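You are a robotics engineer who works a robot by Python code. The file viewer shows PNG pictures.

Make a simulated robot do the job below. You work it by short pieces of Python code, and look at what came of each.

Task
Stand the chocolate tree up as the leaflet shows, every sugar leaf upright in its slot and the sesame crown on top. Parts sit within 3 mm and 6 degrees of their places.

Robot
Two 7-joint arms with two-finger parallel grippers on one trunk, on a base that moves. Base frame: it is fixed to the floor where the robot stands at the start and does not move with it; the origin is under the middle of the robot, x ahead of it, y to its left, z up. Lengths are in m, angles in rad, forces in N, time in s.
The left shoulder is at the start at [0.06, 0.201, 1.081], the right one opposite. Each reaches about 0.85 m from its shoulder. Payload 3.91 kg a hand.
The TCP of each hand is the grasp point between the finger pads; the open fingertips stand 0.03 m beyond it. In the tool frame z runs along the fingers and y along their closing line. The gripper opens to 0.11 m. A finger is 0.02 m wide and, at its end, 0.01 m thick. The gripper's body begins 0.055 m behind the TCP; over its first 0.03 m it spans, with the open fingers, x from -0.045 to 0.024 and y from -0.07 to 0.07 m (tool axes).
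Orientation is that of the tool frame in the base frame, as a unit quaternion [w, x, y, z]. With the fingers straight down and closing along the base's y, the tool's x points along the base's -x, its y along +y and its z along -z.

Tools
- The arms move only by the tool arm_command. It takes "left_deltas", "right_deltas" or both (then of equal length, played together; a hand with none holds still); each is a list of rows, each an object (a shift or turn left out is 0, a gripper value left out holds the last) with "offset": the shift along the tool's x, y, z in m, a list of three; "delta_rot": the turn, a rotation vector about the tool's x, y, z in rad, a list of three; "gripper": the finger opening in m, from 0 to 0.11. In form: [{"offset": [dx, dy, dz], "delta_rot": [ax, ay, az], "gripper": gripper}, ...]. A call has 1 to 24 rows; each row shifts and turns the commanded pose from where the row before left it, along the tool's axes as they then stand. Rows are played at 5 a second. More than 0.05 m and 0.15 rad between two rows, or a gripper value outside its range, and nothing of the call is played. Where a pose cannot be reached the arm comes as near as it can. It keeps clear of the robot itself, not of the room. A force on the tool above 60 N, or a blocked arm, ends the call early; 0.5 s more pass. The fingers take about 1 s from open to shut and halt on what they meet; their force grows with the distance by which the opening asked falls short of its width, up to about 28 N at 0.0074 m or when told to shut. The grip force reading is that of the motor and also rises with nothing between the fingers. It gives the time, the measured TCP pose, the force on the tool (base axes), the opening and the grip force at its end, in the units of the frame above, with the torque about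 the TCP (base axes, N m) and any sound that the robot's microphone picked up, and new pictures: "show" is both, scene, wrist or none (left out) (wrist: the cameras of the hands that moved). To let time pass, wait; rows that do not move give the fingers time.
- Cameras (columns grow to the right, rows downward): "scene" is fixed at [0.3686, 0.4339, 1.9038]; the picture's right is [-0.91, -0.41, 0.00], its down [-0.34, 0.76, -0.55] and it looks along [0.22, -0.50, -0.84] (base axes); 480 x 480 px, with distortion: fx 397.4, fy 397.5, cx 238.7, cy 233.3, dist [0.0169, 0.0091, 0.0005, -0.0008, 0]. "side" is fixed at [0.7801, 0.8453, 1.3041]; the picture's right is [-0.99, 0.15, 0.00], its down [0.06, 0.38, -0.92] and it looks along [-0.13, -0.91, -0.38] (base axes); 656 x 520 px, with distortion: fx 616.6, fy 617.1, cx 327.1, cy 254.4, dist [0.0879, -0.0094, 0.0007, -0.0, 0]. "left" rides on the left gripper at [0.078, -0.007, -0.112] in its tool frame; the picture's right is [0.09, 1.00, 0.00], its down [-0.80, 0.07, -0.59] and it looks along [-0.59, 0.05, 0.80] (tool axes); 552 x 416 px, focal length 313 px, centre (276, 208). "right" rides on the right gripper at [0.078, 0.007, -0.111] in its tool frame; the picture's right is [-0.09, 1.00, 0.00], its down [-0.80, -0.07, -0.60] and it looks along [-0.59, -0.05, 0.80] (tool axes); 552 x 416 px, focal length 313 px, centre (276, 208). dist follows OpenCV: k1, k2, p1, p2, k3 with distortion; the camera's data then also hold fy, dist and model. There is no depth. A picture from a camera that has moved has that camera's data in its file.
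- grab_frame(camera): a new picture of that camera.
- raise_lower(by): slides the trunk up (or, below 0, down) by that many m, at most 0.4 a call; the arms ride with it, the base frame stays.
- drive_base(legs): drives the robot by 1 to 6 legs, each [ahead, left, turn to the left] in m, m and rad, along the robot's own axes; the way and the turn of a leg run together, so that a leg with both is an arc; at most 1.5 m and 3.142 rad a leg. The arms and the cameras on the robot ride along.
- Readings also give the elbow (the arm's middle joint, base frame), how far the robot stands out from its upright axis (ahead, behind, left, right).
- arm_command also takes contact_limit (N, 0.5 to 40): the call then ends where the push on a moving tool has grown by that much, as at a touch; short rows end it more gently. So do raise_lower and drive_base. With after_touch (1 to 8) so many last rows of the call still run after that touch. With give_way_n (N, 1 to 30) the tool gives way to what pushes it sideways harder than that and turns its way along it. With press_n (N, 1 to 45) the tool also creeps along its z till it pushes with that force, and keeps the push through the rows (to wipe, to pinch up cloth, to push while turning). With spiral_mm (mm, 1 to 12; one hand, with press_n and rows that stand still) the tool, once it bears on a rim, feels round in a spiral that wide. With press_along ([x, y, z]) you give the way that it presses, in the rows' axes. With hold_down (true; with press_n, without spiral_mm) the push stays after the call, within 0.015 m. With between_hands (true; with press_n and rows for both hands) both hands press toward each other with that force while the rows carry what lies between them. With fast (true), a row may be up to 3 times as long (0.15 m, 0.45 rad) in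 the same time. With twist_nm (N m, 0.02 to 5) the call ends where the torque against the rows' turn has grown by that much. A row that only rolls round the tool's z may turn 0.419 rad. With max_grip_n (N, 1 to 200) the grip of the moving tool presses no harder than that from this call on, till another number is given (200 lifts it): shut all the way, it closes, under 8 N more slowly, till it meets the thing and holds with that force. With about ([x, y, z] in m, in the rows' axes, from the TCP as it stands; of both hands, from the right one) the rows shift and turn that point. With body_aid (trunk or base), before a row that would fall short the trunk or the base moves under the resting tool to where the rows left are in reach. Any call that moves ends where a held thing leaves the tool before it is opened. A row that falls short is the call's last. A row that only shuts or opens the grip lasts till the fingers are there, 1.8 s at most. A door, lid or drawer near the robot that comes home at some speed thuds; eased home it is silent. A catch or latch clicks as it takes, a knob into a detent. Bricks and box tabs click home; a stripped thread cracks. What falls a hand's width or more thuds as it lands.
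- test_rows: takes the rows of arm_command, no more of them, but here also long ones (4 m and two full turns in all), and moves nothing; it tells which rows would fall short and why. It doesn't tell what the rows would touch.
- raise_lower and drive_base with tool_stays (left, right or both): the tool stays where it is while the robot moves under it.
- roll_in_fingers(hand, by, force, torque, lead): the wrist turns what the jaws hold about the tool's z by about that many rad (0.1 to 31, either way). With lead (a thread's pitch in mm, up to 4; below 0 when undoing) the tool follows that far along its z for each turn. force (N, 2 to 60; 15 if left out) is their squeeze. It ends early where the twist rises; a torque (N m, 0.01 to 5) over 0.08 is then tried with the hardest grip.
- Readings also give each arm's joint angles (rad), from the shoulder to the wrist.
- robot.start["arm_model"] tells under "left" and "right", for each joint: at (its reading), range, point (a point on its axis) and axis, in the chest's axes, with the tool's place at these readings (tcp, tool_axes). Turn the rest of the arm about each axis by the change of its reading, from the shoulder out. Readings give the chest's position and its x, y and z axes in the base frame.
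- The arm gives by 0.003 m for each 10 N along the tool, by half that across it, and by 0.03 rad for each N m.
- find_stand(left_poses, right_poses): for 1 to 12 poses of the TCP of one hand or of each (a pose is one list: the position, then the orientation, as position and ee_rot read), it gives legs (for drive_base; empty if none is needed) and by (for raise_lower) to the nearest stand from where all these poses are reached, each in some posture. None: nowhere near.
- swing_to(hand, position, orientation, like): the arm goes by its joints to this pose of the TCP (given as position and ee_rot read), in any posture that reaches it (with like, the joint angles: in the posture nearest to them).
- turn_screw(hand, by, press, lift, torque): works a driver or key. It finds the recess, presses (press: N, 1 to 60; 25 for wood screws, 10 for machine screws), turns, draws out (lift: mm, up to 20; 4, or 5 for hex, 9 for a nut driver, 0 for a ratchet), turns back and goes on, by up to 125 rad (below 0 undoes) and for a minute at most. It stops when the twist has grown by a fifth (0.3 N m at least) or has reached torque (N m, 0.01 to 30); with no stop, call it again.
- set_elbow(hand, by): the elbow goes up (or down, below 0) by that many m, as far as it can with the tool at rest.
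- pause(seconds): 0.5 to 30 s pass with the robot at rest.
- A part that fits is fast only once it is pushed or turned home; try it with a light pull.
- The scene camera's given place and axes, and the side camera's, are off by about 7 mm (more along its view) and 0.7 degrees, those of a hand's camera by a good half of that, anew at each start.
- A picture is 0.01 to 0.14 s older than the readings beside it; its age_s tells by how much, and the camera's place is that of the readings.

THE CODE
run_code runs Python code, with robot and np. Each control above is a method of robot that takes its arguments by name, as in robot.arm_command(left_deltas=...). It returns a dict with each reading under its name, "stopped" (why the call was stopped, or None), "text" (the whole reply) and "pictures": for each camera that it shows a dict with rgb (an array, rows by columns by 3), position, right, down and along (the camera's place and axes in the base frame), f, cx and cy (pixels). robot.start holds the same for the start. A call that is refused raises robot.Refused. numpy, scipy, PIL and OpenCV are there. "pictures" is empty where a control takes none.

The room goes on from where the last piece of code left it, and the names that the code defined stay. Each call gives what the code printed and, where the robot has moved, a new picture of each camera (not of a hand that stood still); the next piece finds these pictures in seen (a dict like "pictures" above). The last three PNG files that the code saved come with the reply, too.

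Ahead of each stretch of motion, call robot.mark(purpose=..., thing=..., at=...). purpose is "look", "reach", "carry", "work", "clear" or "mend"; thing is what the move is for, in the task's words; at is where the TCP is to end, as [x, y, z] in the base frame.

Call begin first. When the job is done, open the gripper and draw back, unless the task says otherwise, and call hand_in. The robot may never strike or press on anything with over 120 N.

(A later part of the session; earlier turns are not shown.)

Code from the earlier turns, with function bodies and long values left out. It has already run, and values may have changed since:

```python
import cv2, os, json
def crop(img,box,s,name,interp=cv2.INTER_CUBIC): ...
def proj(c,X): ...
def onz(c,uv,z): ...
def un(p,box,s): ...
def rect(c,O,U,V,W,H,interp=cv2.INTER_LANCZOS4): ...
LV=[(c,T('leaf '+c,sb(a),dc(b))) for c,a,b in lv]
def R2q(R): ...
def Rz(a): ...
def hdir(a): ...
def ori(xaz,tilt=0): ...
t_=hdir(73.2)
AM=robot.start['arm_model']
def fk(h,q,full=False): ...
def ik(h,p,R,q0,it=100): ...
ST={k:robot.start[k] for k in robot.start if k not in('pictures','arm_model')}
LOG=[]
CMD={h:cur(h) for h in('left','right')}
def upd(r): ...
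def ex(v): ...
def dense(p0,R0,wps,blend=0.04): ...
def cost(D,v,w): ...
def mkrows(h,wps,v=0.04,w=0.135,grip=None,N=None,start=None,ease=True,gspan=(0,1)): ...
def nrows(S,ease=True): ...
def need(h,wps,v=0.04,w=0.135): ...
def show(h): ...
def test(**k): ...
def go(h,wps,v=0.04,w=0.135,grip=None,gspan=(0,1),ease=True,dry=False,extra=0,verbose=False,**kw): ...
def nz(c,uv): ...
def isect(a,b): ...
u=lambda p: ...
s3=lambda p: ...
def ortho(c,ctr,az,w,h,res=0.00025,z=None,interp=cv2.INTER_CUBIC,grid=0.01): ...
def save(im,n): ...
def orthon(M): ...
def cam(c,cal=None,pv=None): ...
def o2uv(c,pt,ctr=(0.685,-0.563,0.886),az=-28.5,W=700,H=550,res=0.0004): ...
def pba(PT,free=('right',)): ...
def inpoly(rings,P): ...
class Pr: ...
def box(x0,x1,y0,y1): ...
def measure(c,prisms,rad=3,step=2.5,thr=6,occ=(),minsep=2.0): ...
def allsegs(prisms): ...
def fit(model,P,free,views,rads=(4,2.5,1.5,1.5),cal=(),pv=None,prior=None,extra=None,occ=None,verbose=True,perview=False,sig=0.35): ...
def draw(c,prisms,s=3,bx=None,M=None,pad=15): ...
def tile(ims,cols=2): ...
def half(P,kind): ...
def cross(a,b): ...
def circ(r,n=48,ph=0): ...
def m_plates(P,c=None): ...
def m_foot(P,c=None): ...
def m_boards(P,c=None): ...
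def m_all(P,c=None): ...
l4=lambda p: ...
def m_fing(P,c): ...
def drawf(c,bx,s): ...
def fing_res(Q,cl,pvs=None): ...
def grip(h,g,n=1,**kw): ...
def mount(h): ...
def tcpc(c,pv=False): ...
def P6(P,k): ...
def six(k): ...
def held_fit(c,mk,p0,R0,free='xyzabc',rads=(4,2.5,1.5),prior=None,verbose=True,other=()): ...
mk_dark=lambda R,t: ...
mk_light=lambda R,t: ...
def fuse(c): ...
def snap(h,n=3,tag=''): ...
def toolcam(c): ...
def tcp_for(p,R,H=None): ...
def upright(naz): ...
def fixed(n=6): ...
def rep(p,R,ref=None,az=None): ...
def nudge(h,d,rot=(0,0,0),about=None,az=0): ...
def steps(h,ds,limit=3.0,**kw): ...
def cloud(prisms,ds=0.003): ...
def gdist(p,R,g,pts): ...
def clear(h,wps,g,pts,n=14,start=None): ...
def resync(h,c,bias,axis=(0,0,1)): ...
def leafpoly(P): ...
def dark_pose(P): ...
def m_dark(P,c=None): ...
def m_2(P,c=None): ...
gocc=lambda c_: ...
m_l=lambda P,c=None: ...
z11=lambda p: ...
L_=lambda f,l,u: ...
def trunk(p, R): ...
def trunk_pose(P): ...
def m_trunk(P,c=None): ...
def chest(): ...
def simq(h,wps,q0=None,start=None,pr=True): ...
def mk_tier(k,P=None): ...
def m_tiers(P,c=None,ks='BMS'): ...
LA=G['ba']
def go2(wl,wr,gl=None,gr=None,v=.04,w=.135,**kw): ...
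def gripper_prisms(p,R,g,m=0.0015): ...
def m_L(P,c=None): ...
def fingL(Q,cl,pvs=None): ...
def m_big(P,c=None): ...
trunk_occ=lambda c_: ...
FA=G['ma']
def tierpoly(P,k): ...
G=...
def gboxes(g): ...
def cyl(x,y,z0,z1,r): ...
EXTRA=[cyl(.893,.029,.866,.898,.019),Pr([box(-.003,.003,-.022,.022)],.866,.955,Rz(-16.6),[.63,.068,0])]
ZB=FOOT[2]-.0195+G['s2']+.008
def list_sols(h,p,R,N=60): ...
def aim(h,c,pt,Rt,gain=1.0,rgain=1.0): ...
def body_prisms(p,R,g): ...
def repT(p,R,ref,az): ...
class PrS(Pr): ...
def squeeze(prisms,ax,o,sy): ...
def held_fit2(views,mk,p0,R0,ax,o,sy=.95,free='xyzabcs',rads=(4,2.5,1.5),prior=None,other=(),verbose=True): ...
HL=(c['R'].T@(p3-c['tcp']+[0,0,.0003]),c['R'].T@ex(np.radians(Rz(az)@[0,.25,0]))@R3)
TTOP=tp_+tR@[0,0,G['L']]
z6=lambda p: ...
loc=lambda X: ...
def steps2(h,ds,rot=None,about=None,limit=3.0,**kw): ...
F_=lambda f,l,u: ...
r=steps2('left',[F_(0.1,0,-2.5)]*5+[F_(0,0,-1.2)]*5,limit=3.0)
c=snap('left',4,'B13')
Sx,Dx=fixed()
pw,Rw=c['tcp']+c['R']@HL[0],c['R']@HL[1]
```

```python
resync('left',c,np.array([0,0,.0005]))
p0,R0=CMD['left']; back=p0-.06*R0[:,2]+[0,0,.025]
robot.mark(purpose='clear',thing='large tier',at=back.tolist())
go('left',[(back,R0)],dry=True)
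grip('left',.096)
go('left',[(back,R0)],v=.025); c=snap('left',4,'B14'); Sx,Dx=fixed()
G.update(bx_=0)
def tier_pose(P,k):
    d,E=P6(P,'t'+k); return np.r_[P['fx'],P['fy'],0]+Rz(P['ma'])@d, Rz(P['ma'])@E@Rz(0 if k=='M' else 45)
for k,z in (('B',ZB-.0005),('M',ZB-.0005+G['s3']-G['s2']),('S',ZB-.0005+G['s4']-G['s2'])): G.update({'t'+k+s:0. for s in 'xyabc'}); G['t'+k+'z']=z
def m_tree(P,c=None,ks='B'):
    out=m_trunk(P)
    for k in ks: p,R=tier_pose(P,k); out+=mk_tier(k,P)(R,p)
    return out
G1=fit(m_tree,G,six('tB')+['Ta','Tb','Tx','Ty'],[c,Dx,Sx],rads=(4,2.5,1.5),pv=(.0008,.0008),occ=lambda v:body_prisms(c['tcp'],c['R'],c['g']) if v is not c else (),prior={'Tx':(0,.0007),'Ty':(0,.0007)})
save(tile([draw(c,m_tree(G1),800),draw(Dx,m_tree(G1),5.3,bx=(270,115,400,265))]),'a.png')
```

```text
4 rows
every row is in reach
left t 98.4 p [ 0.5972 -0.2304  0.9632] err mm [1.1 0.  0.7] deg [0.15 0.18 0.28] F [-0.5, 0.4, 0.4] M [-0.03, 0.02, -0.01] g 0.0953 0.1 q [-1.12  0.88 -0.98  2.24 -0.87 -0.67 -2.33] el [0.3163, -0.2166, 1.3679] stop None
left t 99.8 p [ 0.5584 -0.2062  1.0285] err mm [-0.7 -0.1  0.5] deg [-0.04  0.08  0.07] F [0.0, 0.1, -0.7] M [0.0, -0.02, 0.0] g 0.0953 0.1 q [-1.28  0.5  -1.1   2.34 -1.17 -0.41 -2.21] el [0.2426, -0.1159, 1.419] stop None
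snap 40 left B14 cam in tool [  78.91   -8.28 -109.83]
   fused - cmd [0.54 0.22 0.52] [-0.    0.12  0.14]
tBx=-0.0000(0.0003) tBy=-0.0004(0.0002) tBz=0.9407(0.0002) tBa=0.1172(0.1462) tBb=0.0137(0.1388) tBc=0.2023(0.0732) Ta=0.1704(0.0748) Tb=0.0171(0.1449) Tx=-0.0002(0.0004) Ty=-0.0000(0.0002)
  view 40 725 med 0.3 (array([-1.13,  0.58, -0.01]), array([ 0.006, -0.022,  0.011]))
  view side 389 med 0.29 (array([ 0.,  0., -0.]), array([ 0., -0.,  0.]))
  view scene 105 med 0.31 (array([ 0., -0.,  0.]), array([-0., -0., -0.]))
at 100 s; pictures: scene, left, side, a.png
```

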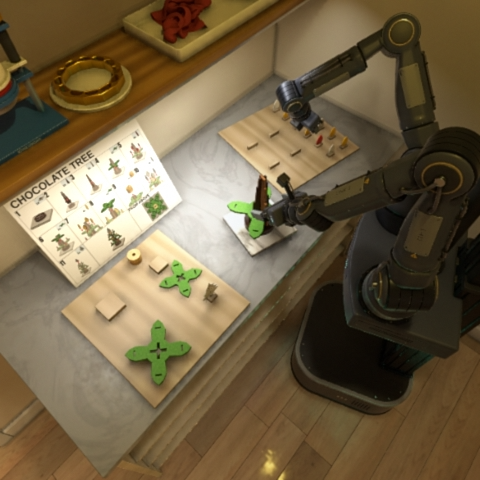

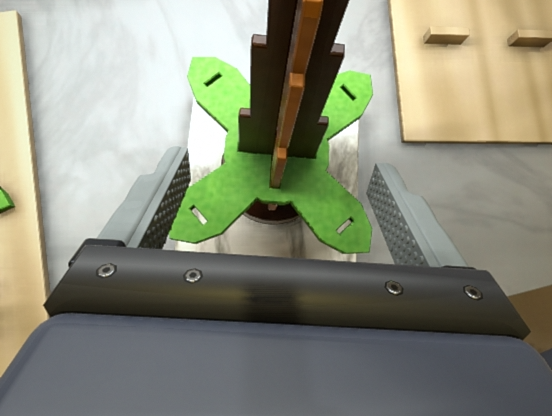

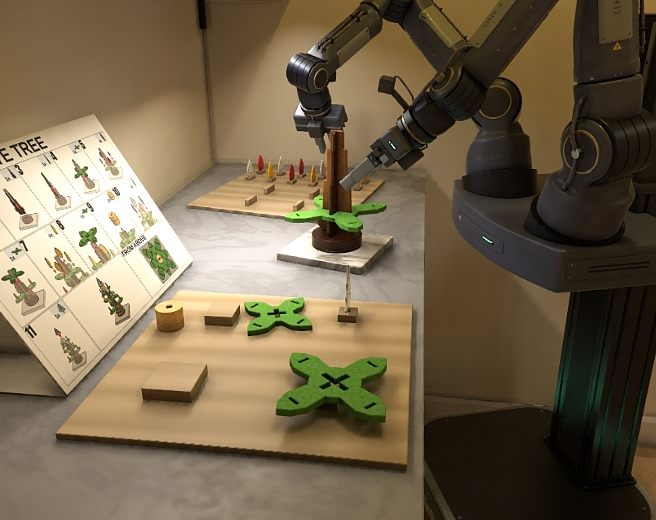

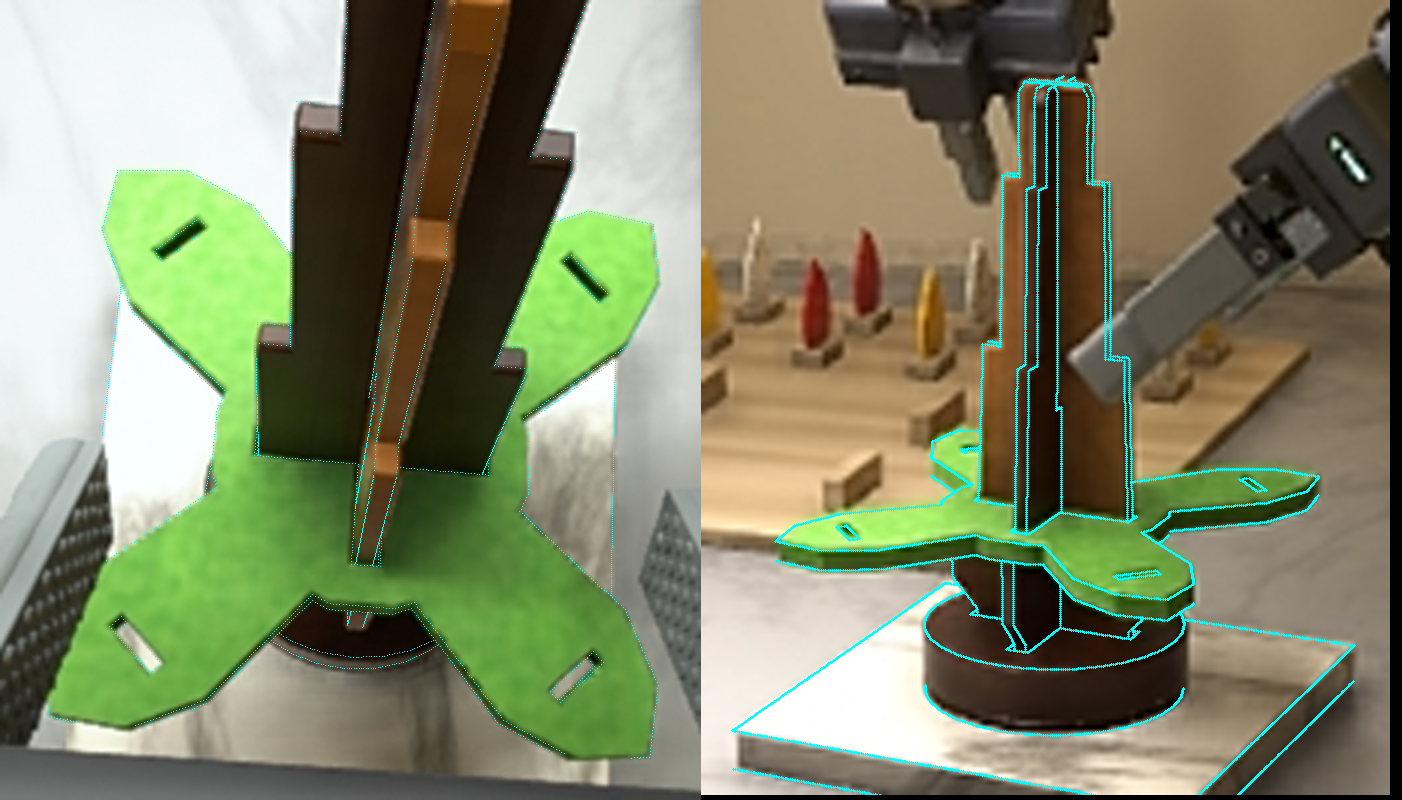

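```python
for k in six('tB')+['Ta','Tb','Tx','Ty']: G[k]=G1[k]
crop(LOG[16]['rgb'],(385,30,552,280),4.5,'a.png'); crop(LOG[26]['rgb'],(0,0,400,170),3.8,'b.png')
cc=cam(LOG[26]); BO=np.array([G['bx'],G['by'],0])
for p in ((112,130),(188,124),(268,118),(346,111),(104,46),(183,39),(262,32),(342,24)):
    print(np.round((onz(cc,p,.90)[0]-BO)@Rz(LA)*1e3,1))
print([np.round((x+[.005,0,0]-BO)@Rz(LA)*1e3,0).tolist() for _,x in LV])
```

```text
[ 26.  -70.1 900. ]
[-31.2 -69.7 900. ]
[-90.  -69.1 900. ]
[-146.2  -69.4  900. ]
[  26.5 -131.6  900. ]
[ -32.6 -131.1  900. ]
[ -90.3 -130.6  900. ]
[-147.5 -130.8  900. ]
[[147.0, -71.0, 918.0], [88.0, -73.0, 918.0], [26.0, -71.0, 918.0], [-32.0, -72.0, 918.0], [-92.0, -72.0, 917.0], [-151.0, -74.0, 918.0], [148.0, -137.0, 916.0], [87.0, -136.0, 918.0], [28.0, -137.0, 917.0], [-32.0, -136.0, 918.0], [-92.0, -138.0, 918.0], [-151.0, -140.0, 918.0]]
at 100 s; pictures: a.png, b.png
```

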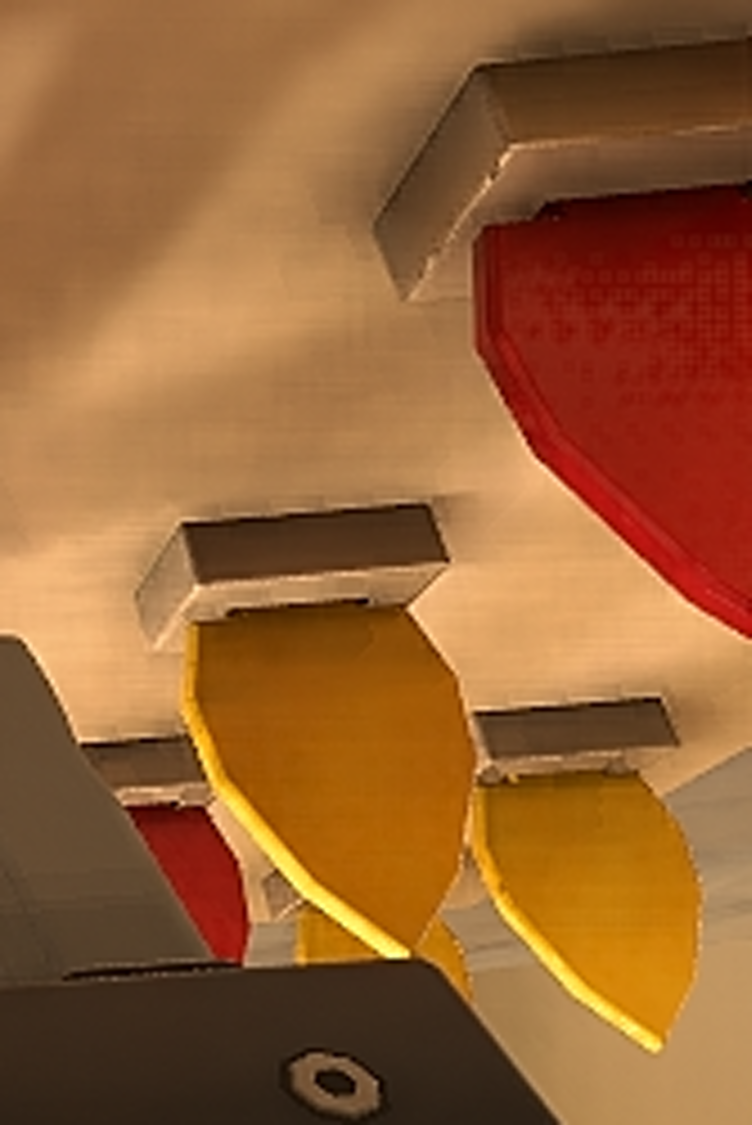

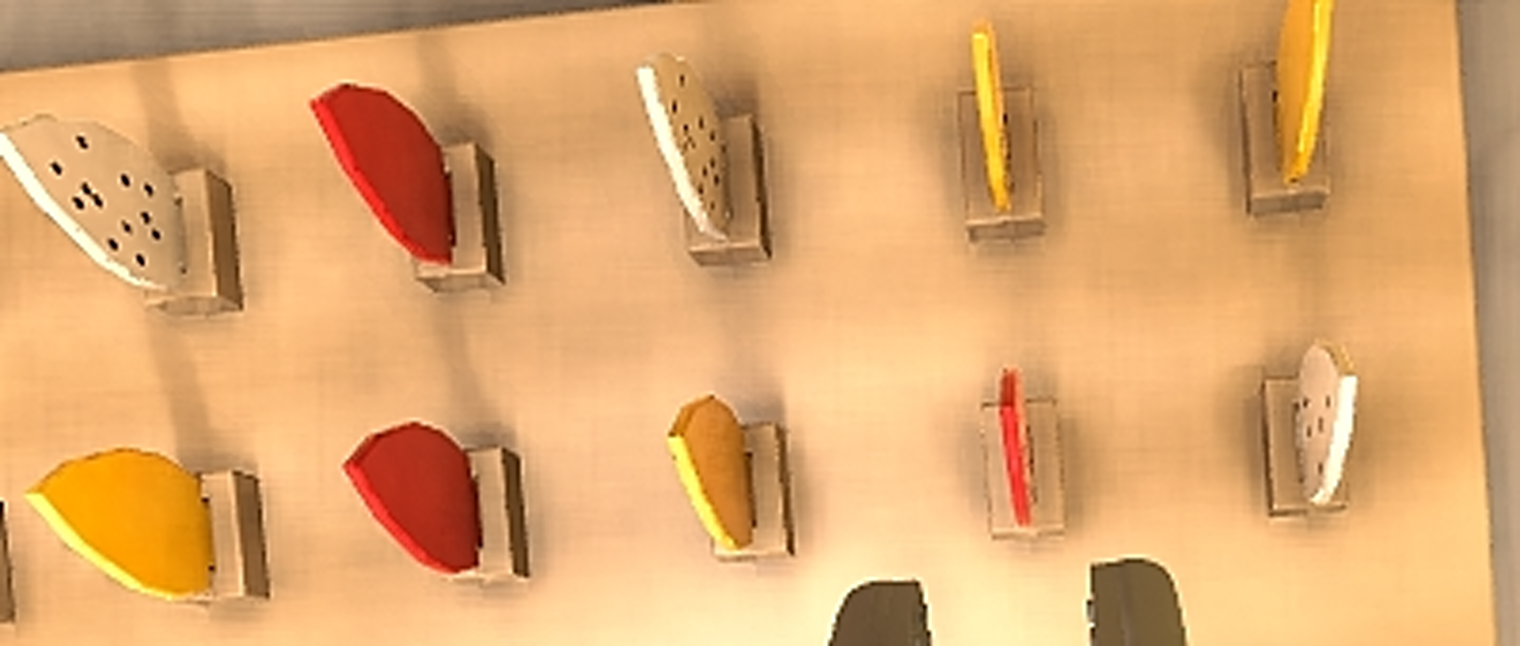

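```python
G.update(ux=.1485,uy1=-.071,uy2=-.136,up=.06,hw=.008,hl=.0135,hz=.875,e0=.0105,e1=.0135,e2=.0145,e3=.0095,z1=.008,z2=.018,z3=.032,z4=.044,lt=.0025,st=.007,sd=.007)
COL='wyryrw'+'rwrwyy'
def hpos(P,i):
    return np.array([P['bx'],P['by'],0])+Rz(P['ba'])@[P['ux']-P['up']*(i%6),P['uy1' if i<6 else 'uy2'],P['hz']]
def leafpoly(P,stem=False):
    up=[(P['e0'],0),(P['e1'],P['z1']),(P['e2'],P['z2']),(P['e3'],P['z3'])]
    if stem: up=[(P['st']-P.get('sc',.001),-P['sd']),(P['st'],-P['sd']+P.get('sc2',.001)),(P['st'],0)]+up
    return [up+[(0,P['z4'])]+[(-x,y) for x,y in up[::-1]]]
def leafR(naz):  # leaf frame: x across, y up, z its normal (toward azimuth naz)
    z=hdir(naz); y=np.array([0,0,1.]); return np.stack([np.cross(y,z),y,z],1)
def mk_leaf(P=None,stem=False):
    return lambda R,t:[Pr(leafpoly(P or G,stem),-(P or G)['lt']/2,(P or G)['lt']/2,R,t)]
def mk_holder(P,i): return [Pr([box(-P['hw'],P['hw'],-P['hl'],P['hl'])],P['bz']-P['hz'],0,Rz(P['ba']),hpos(P,i))]
GONE=set()
def m_leaves(P,c=None,ids=range(12)):
    out=[]
    for i in ids:
        out+=mk_holder(P,i)
        if i not in GONE: out+=mk_leaf(P)(leafR(P['ba']),hpos(P,i))
    return out
VV=[LOG[7],LOG[15],LOG[16],LOG[26]]
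def leaf_rect(c,i,res=.0001):
    o=hpos(G,i); U=hdir(LA+90); return rect(cam(c,pv=c.get('pv')),o-U*.022+[0,0,.052],U*.044,np.array([0,0,-.066]),440,660,cv2.INTER_CUBIC)
save(tile([leaf_rect(LOG[16],3),leaf_rect(LOG[15],2),leaf_rect(LOG[15],9)],3),'a.png')
save(tile([draw(v,m_leaves(G),750) for v in VV]),'b.png')
```

```text
at 100 s; pictures: a.png, b.png
```

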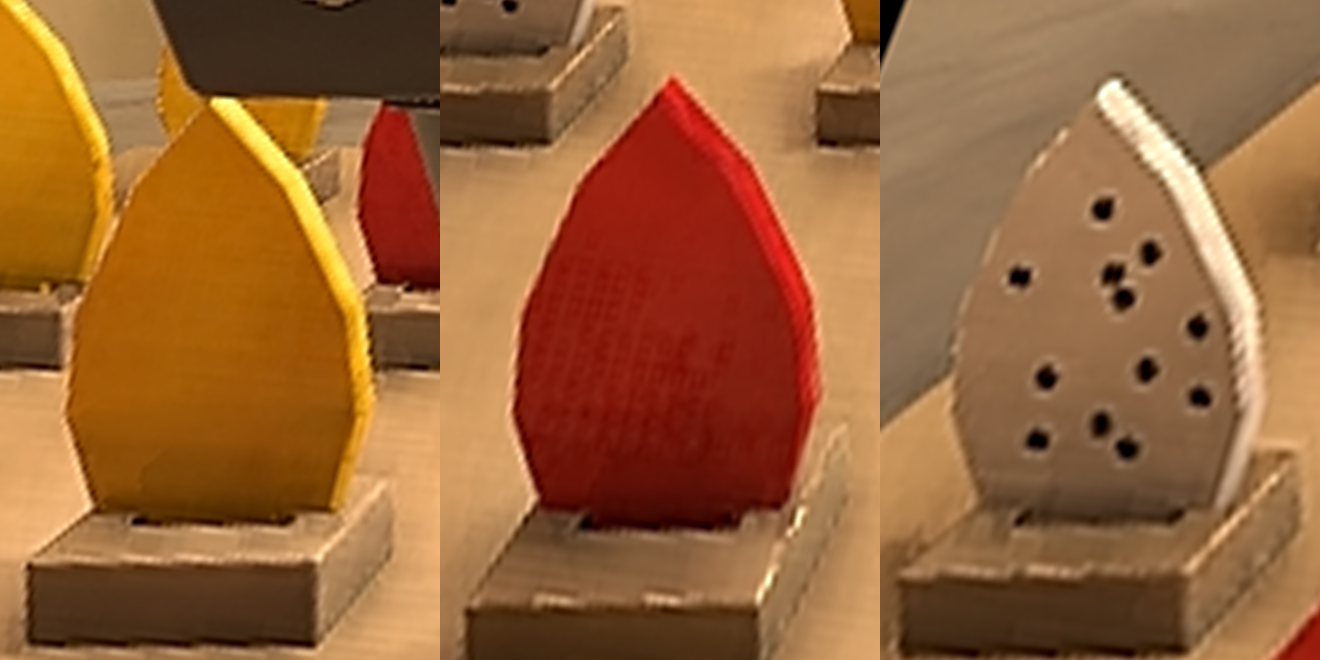

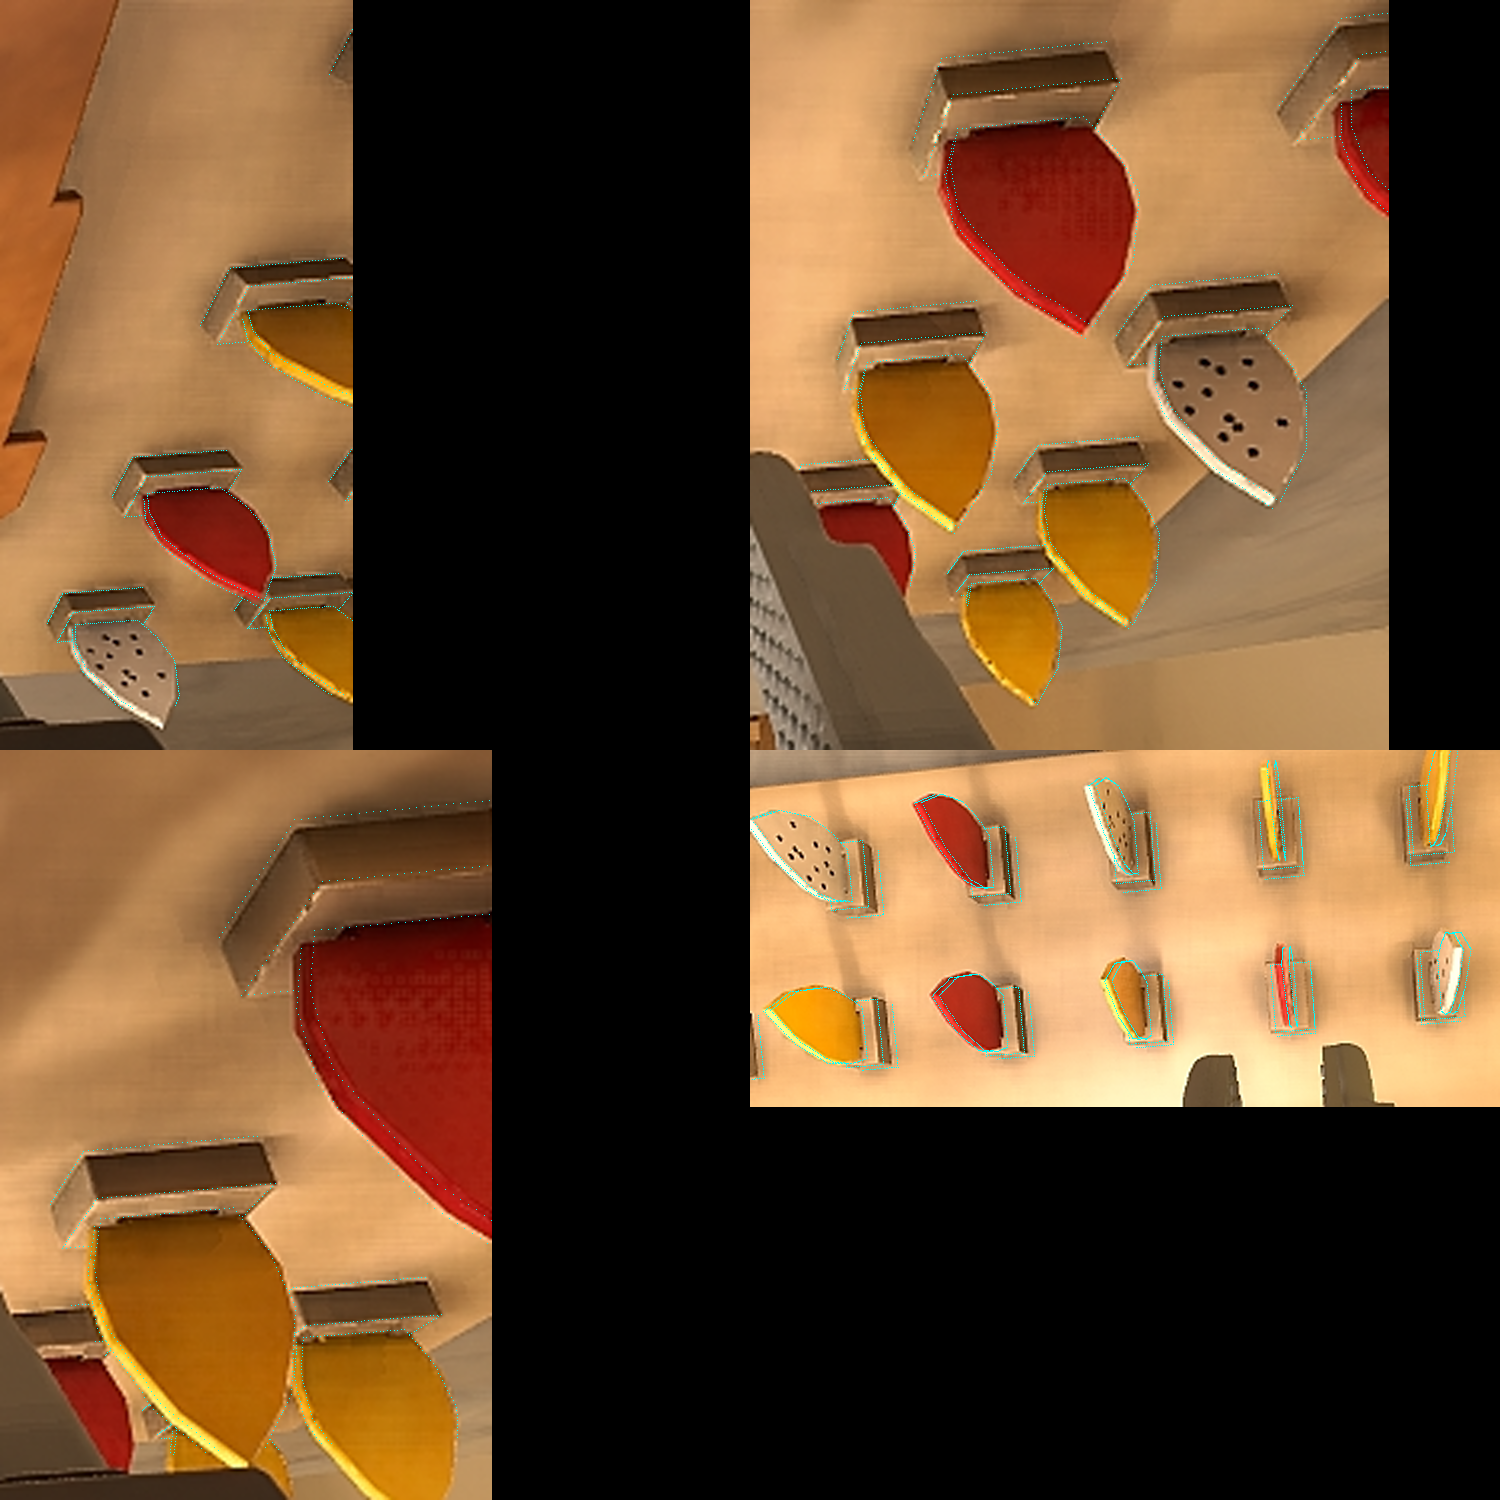

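```python
G.update(e0=.012,e1=.0148,e2=.0138,e3=.0085,z1=.0105,z2=.021,z3=.033,z4=.043,lt=.0028,hw=.0075,hl=.0135,ux=.149)
for v in VV: v['pv']=None
G=fit(m_leaves,G,['ux','uy1','uy2','up','hz'],VV,rads=(4,3,2),pv=(.0006,.0008))
G=fit(m_leaves,G,['ux','uy1','uy2','up','hz','hw','hl','e0','e1','e2','e3','z4','lt','z1','z2','z3'],VV,rads=(2,1.5,1.5),pv=(.0006,.0008),prior={'z1':(.0105,.0005),'z2':(.021,.0005),'z3':(.033,.0005)})
save(tile([draw(VV[1],m_leaves(G),800),draw(VV[2],m_leaves(G),800)]),'a.png'); save(draw(VV[3],m_leaves(G),1500),'b.png')
```

```text
ux=0.1495(0.0003) uy1=-0.0714(0.0003) uy2=-0.1365(0.0003) up=0.0602(0.0001) hz=0.8743(0.0001)
  view 7 257 med 0.18 (array([-0.16, -0.54, -0.06]), array([-0.012, -0.013,  0.018]))
  view 15 543 med 0.23 (array([ 0.61, -1.1 , -0.73]), array([-0.033,  0.003,  0.025]))
  view 16 395 med 0.31 (array([ 0.84, -0.33, -0.28]), array([-0.027, -0.027,  0.075]))
  view 26 745 med 0.24 (array([-1.29,  1.97,  1.3 ]), array([-0.004,  0.001, -0.018]))
ux=0.1492(0.0003) uy1=-0.0711(0.0003) uy2=-0.1360(0.0004) up=0.0600(0.0001) hz=0.8742(0.0001) hw=0.0076(0.0001) hl=0.0136(0.0001) e0=0.0111(0.0002) e1=0.0145(0.0001) e2=0.0136(0.0001) e3=0.0078(0.0002) z4=0.0426(0.0002) lt=0.0028(0.0001) z1=0.0107(0.0003) z2=0.0209(0.0003) z3=0.0334(0.0003)
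  view 7 254 med 0.14 (array([-0.18, -0.63, -0.6 ]), array([-0.004, -0.022,  0.025]))
  view 15 535 med 0.19 (array([ 0.36, -0.97, -1.35]), array([-0.016,  0.014,  0.002]))
  view 16 394 med 0.21 (array([ 0.69, -0.24, -0.65]), array([-0.011, -0.011,  0.061]))
  view 26 728 med 0.21 (array([-0.87,  1.84,  0.28]), array([ 0.009, -0.002, -0.024]))
at 100 s; pictures: a.png, b.png
```

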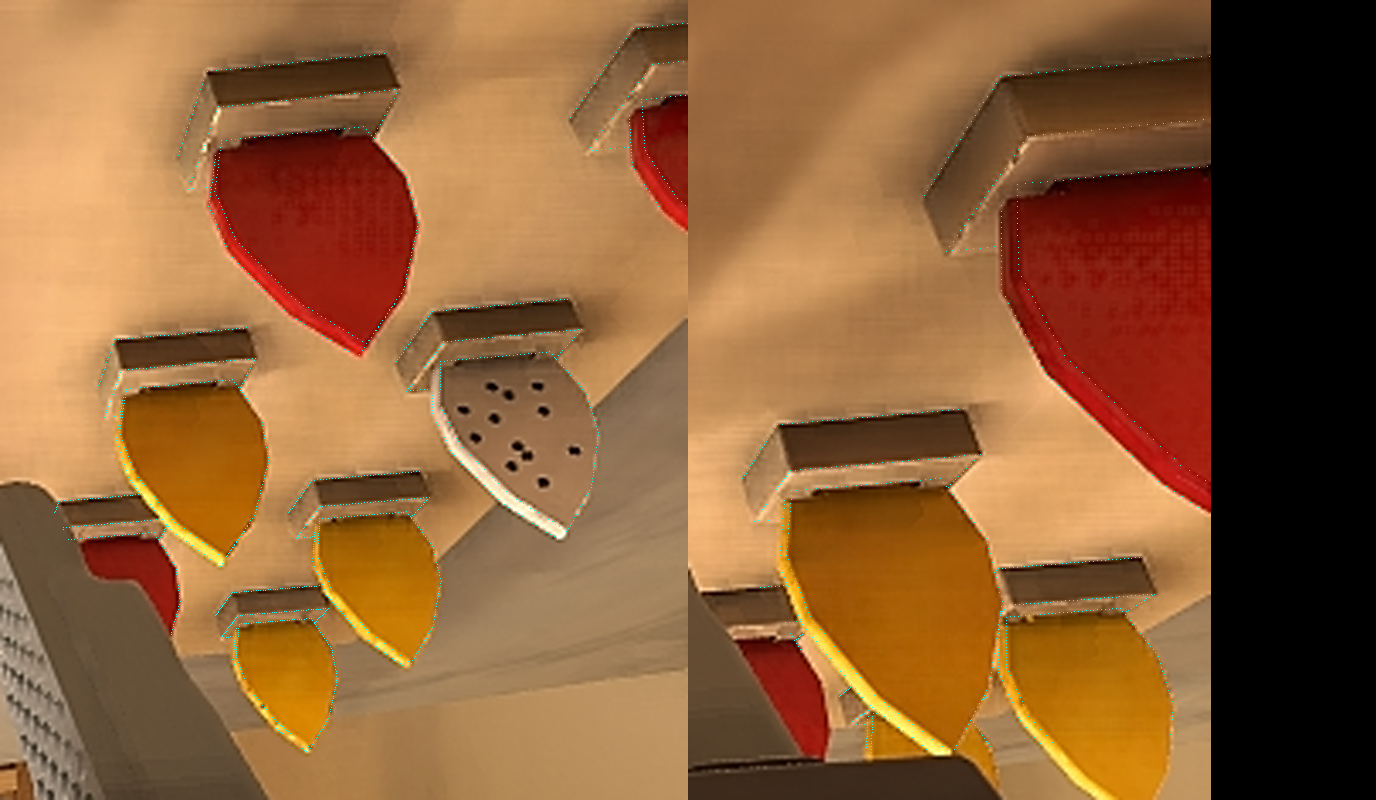

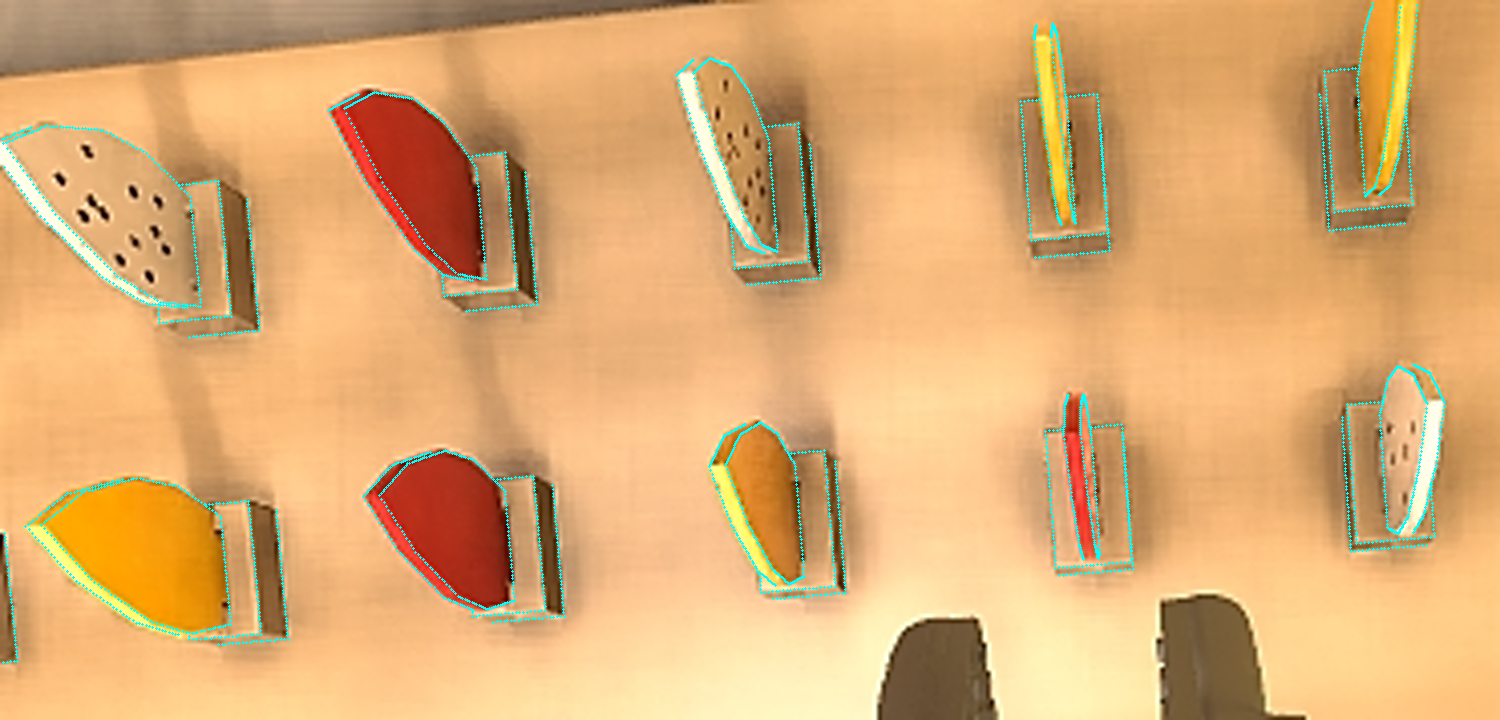

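```python
LA=G['ba']
def leaf_tcp(o,xaz,tilt,hg=.017,fw=None):
    R=ori(xaz,tilt); fw=(.004 if tilt else 0.) if fw is None else fw
    return np.array(o)+[0,0,hg]+hdir(xaz)*fw-.03*R[:,2],R
def slot(P,k,j):
    p,R=tier_pose(P,k); d=R@hdir(90*j); return p+d*P[k+'rs']+[0,0,.0005],np.degrees(np.arctan2(d[1],d[0]))
def simq2(h,wps,q0,start):
    c0,Rc=chest(); q=np.array(q0); D=dense(*start,wps)[::4]; Q_=[];E=[];err=0
    for p,R,_ in D:
        q,e=ik(h,Rc.T@(p-c0),Rc.T@R,q,30); Q_.append(q); E.append(c0+Rc@fk(h,q,True)[2][3]); err=max(err,e)
    Q_=np.array(Q_);E=np.array(E); rg=np.array(AM[h]['range'])
    return q,f"end {np.round(q,2)} margin {np.minimum(Q_-rg[:,0],rg[:,1]-Q_).min():.2f} elbow t {(E@t_).min():.2f}..{(E@t_).max():.2f} z {E[:,2].min():.2f} err {err:.4f}"
obT=cloud(m_tree(G))
q=np.array(ST['right_joint angles']); st=CMD['right']
for i,j,xaz in ((4,0,281.7),(2,1,371.7),(8,2,281.7),(6,3,371.7)):
    pk=leaf_tcp(hpos(G,i),LA+270,-35); o,a=slot(G,'B',j); pl=leaf_tcp(o,xaz,-35)
    q,s=simq2('right',[(pk[0]+[0,0,.08],pk[1]),pk],q,st); print('pick',i,s)
    mid=((pk[0]+pl[0])/2*[1,1,0]+[-.05,0,1.06],ori((LA+270+xaz)/2,-35))
    q,s=simq2('right',[(pk[0]+[0,0,.08],pk[1]),mid,pl],q,pk); print('  place',round(a),s,'gap',round(gdist(*pl,.012,obT).min(),4)); st=pl
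c0,Rc=chest(); qa=np.array(ST['left_joint angles'])
waitL=(np.array([.55,.21,1.04]),ori(166.4,0))
qb,e=ik('left',Rc.T@(waitL[0]-c0),Rc.T@waitL[1],[.1,.4,-.2,1.5,-.3,1.4,-.5]); print(np.round(qb,2),e)
tr=[fk('left',qa+(qb-qa)*f) for f in np.linspace(0,1,13)]
print([np.round(c0+Rc@p,3).tolist() for p,R in tr]); print([round(float(gdist(c0+Rc@p,Rc@R,.096,obT).min()),3) for p,R in tr])
```

```text
pick 4 end [ 0.6   0.71  0.55  1.84 -1.24  1.44 -0.36] margin 0.37 elbow t -0.52..-0.50 z 1.28 err 0.0000
  place 12 end [-0.4   1.33  0.66  0.89 -1.32  1.87 -0.72] margin 0.13 elbow t -0.52..-0.20 z 1.20 err 0.0002 gap 0.009
pick 2 end [ 0.57  0.9   0.53  1.34 -1.29  1.54 -0.66] margin 0.13 elbow t -0.51..-0.20 z 1.20 err 0.0000
  place 102 end [-0.15  1.03  0.91  1.88 -1.73  1.23 -1.41] margin 0.37 elbow t -0.51..-0.31 z 1.23 err 0.0000 gap 0.0088
pick 8 end [ 0.71  0.83  0.53  1.41 -1.32  1.46 -0.74] margin 0.46 elbow t -0.55..-0.31 z 1.24 err 0.0000
  place -168 end [-0.33  1.12  0.77  1.57 -1.12  1.82 -0.22] margin 0.19 elbow t -0.55..-0.26 z 1.24 err 0.0000 gap 0.0083
pick 6 end [ 0.56  1.14  0.5   0.67 -1.37  1.57 -1.13] margin 0.19 elbow t -0.50..-0.26 z 1.16 err 0.0001
  place -78 end [ 0.29  0.74  0.92  2.12 -1.74  0.95 -1.58] margin 0.36 elbow t -0.52..-0.46 z 1.16 err 0.0000 gap 0.0082
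[ 0.3   0.36 -0.24  1.47 -0.24  1.16 -0.73] 0.0002802146323553647
[[0.558, -0.206, 1.029], [0.593, -0.166, 1.029], [0.62, -0.123, 1.028], [0.639, -0.078, 1.026], [0.649, -0.032, 1.023], [0.651, 0.012, 1.021], [0.647, 0.053, 1.018], [0.637, 0.09, 1.016], [0.623, 0.123, 1.015], [0.607, 0.151, 1.017], [0.588, 0.175, 1.021], [0.569, 0.194, 1.029], [0.55, 0.21, 1.04]]
[0.04, -0.003, 0.032, 0.076, 0.119, 0.148, 0.175, 0.201, 0.229, 0.249, 0.267, 0.283, 0.3]
at 100 s; pictures: none, as the robot has not moved
```

```python
p0,R0=CMD['left']
for azm,tl in ((-33,-30),(-10,-30),(10,-30),(20,-20),(30,-15)):
    w=[(p0+[-.03,.03,.02],R0,.03),(np.array([.53,-.03,1.06]),ori(azm,tl),.1),(np.array([.54,.12,1.05]),ori(90,0),.1),waitL]
    q,s=simq2('left',w,qa,(p0,R0)); print(azm,tl,need('left',w),s)
w=[(p0+[-.025,.04,.02],R0,.03),(np.array([.53,-.08,1.05]),R0)]
qa2,s=simq2('left',w,qa,(p0,R0)); print(s); clear('left',w,.096,obT)
tr=[fk('left',qa2+(qb-qa2)*f) for f in np.linspace(0,1,13)]
print([np.round(c0+Rc@p,3).tolist() for p,R in tr]); print([round(float(gdist(c0+Rc@p,Rc@R,.096,np.r_[obT,cloud(EXTRA)]).min()),3) for p,R in tr])
```

```text
-33 -30 32 end [-0.3   1.16 -1.91  1.46 -2.06 -1.58  1.52] margin 0.26 elbow t -0.09..0.05 z 1.24 err 0.0003
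-10 -30 30 end [-0.3   1.16 -1.91  1.46 -2.06 -1.58  1.52] margin 0.25 elbow t -0.12..0.05 z 1.24 err 0.0003
10 -30 30 end [-0.29  1.16 -1.91  1.46 -2.06 -1.58  1.52] margin 0.24 elbow t -0.16..0.05 z 1.24 err 0.0003
20 -20 30 end [-0.3   1.16 -1.91  1.46 -2.06 -1.58  1.52] margin 0.25 elbow t -0.17..0.05 z 1.24 err 0.0003
30 -15 30 end [-0.3   1.16 -1.91  1.46 -2.06 -1.58  1.52] margin 0.25 elbow t -0.18..0.05 z 1.24 err 0.0003
end [-1.19 -0.09 -1.27  2.37 -2.4  -0.24 -1.53] margin 0.25 elbow t -0.04..0.11 z 1.39 err 0.0003
clear mm [ 39  44  47  49  53  57  61  66  71  77  83  89  95 102] worst box 10
[[0.53, -0.08, 1.05], [0.57, -0.033, 1.071], [0.597, 0.017, 1.09], [0.613, 0.068, 1.105], [0.618, 0.115, 1.114], [0.615, 0.156, 1.118], [0.606, 0.19, 1.114], [0.593, 0.215, 1.106], [0.579, 0.229, 1.093], [0.566, 0.235, 1.077], [0.556, 0.232, 1.061], [0.55, 0.223, 1.048], [0.55, 0.21, 1.04]]
[0.104, 0.094, 0.103, 0.118, 0.138, 0.159, 0.173, 0.181, 0.18, 0.171, 0.157, 0.138, 0.12]
at 100 s; pictures: none, as the robot has not moved
```

```python
def see_holders(c,rads=(4,2.5,1.5),zprior=.0007,verbose=True):
    """local place of the holder grid as seen in picture c"""
    c['pv']=None; P=dict(G); P['dux']=0;P['duy']=0;P['dz']=0;P['dan']=0
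    def mod(P):
        Q=dict(P); Q['ux']=P['ux']+P['dux']; Q['uy1']=P['uy1']+P['duy']; Q['uy2']=P['uy2']+P['duy']; Q['hz']=P['hz']+P['dz']; Q['bz']=P['bz']+P['dz']; Q['ba']=P['ba']+P['dan']; return Q
    P=fit(lambda P,c_:m_leaves(mod(P)),P,['dux','duy','dz','dan'],[c],rads=rads,prior={'dz':(0,zprior),'dan':(0,.2)},verbose=verbose)
    return mod(P)
c=LOG[26]; H=see_holders(c)
pk=leaf_tcp(hpos(H,4),H['ba']+270,-35); tg=aim('right',c,*pk)
clear('right',[tg],.02,cloud(m_leaves(G)))
robot.mark(purpose='reach',thing='red sugar leaf',at=pk[0].tolist())
go2(w,[tg],gl=.08,v=.025)
r=upd(robot.swing_to(hand='left',position=waitL[0].tolist(),orientation=R2q(waitL[1]),like=qb.tolist())); CMD['left']=waitL; show('left')
snap('left',4,'M0'); c=snap('right',4,'r2')
H=see_holders(c); o=hpos(H,4); print('leaf in tool',c['R'].T@(o-c['tcp'])*1e3,'want',pk[1].T@(hpos(G,4)-leaf_tcp(hpos(G,4),LA+270,-35)[0])*1e3)
save(tile([draw(c,m_leaves(H),7,bx=(220,130,330,250)),cv2.resize(c['rgb'][130:250,220:330],None,fx=7,fy=7,interpolation=cv2.INTER_CUBIC)]),'a.png')
```

```text
dux=0.0016(0.0001) duy=-0.0012(0.0001) dz=-0.0003(0.0001) dan=0.0388(0.0324)
  view 26 728 med 0.21 
clear mm [64 58 51 44 37 30 24 18 12  9  8  8  8  8] worst box 7
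8 every row is in reach
left t 102.4 p [ 0.5296 -0.08    1.0499] err mm [-0.4  0.  -0.1] deg [-0.02  0.18  0.06] F [-0.3, -0.2, -0.8] M [-0.04, 0.02, -0.06] g 0.0796 0.2 q [-1.11 -0.1  -1.18  2.37 -2.46 -0.24 -1.46] el [0.171, 0.0662, 1.39] stop None
right t 102.4 p [ 0.5539 -0.6374  0.9163] err mm [2.  0.3 0.9] deg [0.06 0.17 0.52] F [-0.1, 1.1, 1.0] M [0.01, 0.02, 0.0] g 0.0204 0.0 q [ 0.58  0.7   0.53  1.84 -1.23  1.43 -0.37] el [0.4107, -0.6663, 1.285] stop None
left t 105.8 p [0.5495 0.2097 1.0398] err mm [-0.5 -0.3 -0.2] deg [-0.24 -0.09 -0.07] F [1.1, 0.0, 1.0] M [-0.01, 0.01, -0.01] g 0.0796 0.0 q [ 0.29  0.35 -0.26  1.47 -0.23  1.16 -0.75] el [0.298, 0.0731, 1.3682] stop None
snap 41 left M0 cam in tool [  77.26   -6.61 -111.77]
   fused - cmd [-0.4  -0.26  0.05] [-0.25 -0.06 -0.  ]
snap 42 right r2 cam in tool [  77.54    7.17 -111.11]
   fused - cmd [1.84 0.84 0.69] [0.01 0.2  0.5 ]
dux=0.0009(0.0001) duy=0.0001(0.0000) dz=0.0003(0.0001) dan=0.0429(0.0220)
  view 42 937 med 0.27 
leaf in tool [-13.0535   0.5709  41.6618] want [-13.0274   0.0089  41.6313]
at 106 s; pictures: scene, right, left, side, a.png
```

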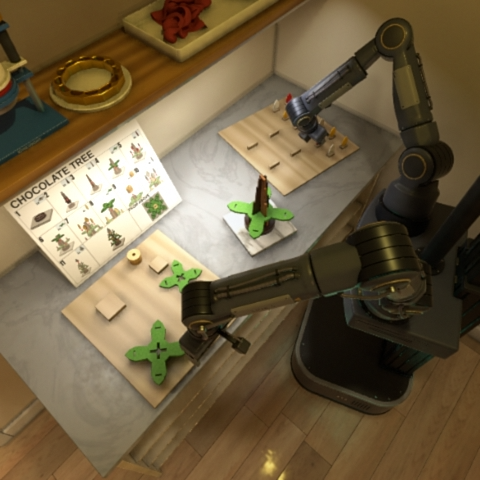

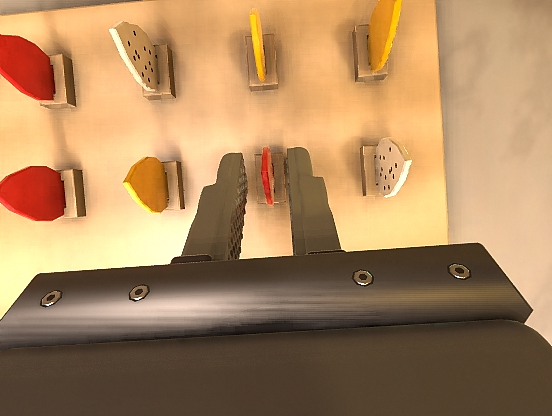

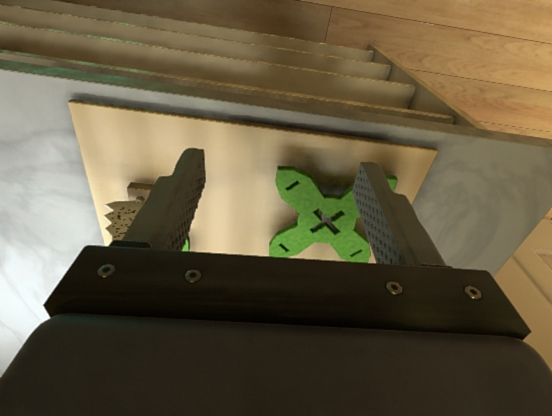

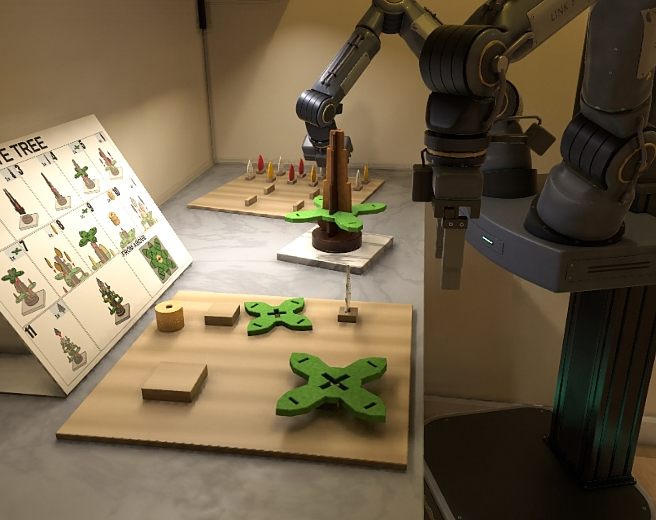

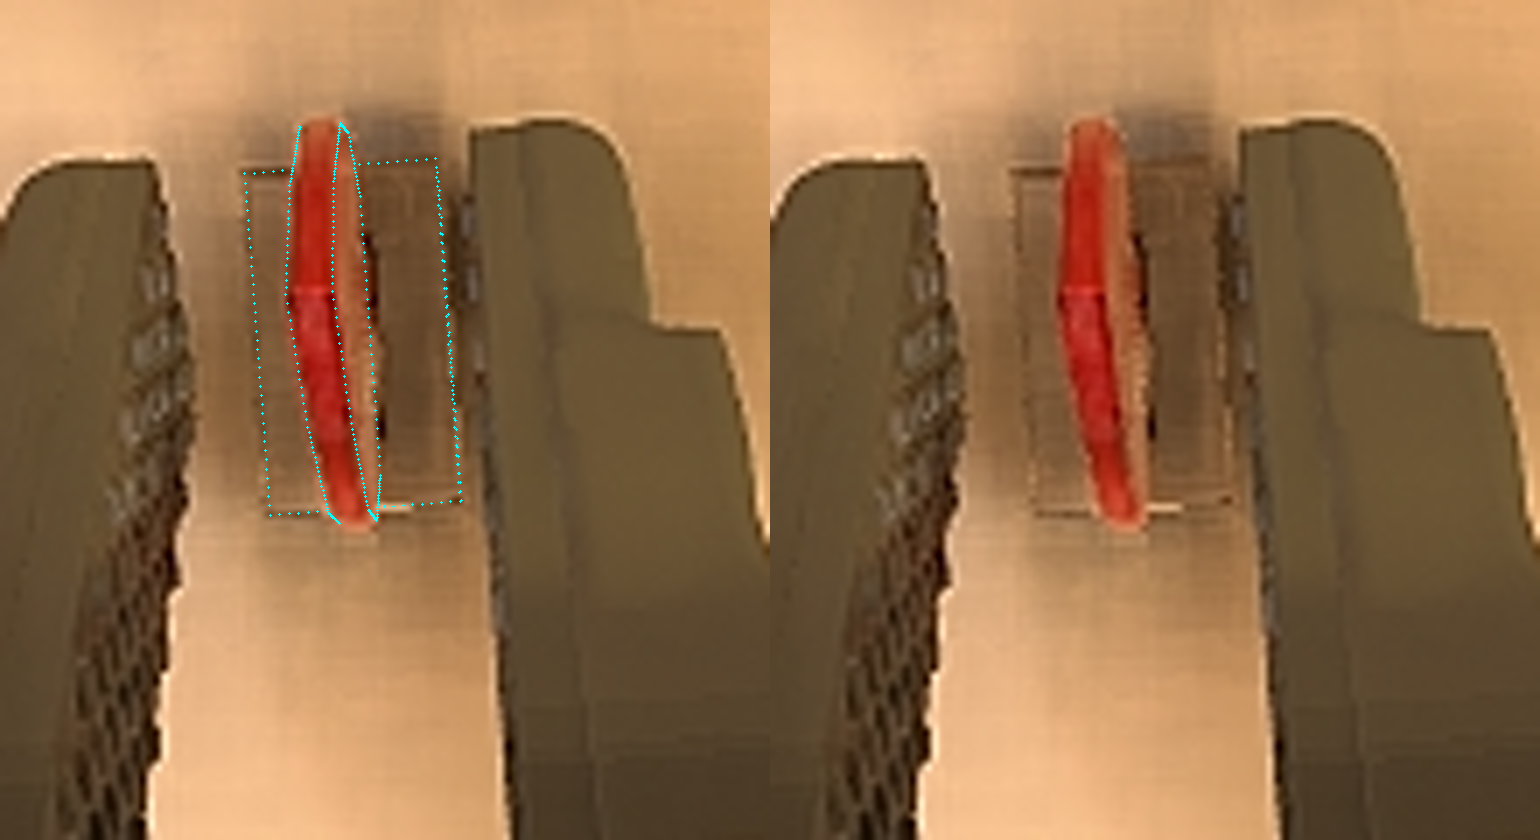

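```python
tc=cam(toolcam(c)); print(proj(tc,[[.0096,-.0102,.03],[.0096,.0102,.03],[.0096,0,.03]]),un((153,160),(220,130),7),un((470,129),(220,130),7))
def close_on(h,d,g,**kw):
    p0,R0=CMD[h]; d=np.array(d,float)
    rows=[{'offset':d.tolist(),'gripper':g},{'gripper':g},{},{}] if np.linalg.norm(d)>1e-4 else [{'gripper':g},{},{}]
    r=upd(robot.arm_command(**{h+'_deltas':rows},**kw)); CMD[h]=(p0+R0@d,R0); show(h); print('mean F',r.get(h+'_mean force'))
    if r['stopped'] or 'sound' in r['text']: print(r['text'])
    return r
close_on('right',[0,.00055,0],.001,max_grip_n=10)
c=snap('right',4,'r3'); H=see_holders(c); o=hpos(H,4); print('leaf in tool',c['R'].T@(o-c['tcp'])*1e3)
save(tile([draw(c,m_leaves(H),7,bx=(220,130,330,250)),cv2.resize(c['rgb'][130:250,220:330],None,fx=7,fy=7,interpolation=cv2.INTER_CUBIC)]),'a.png')
```

```text
[[243.0138 152.2156]
 [284.8371 148.6665]
 [263.861  150.4465]] [241.4286 152.4286] [286.7143 148.    ]
right t 108.0 p [ 0.5528 -0.6378  0.9154] err mm [ 1.4 -0.4 -0. ] deg [0.06 0.17 0.52] F [-0.3, 0.4, 1.5] M [-0.01, 0.01, -0.03] g 0.0022 12.1 q [ 0.59  0.7   0.53  1.84 -1.23  1.43 -0.37] el [0.4095, -0.6669, 1.2863] stop None
mean F [0.11, 0.64, 1.76]
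snap 43 right r3 cam in tool [  78.      6.79 -112.74]
   fused - cmd [1.66 0.14 0.59] [0.1  0.14 0.56]
dux=0.0009(0.0001) duy=-0.0005(0.0000) dz=-0.0002(0.0001) dan=0.1072(0.0226)
  view 43 859 med 0.24 
leaf in tool [-13.2397   0.0892  41.9606]
at 108 s; pictures: scene, right, side, a.png
```

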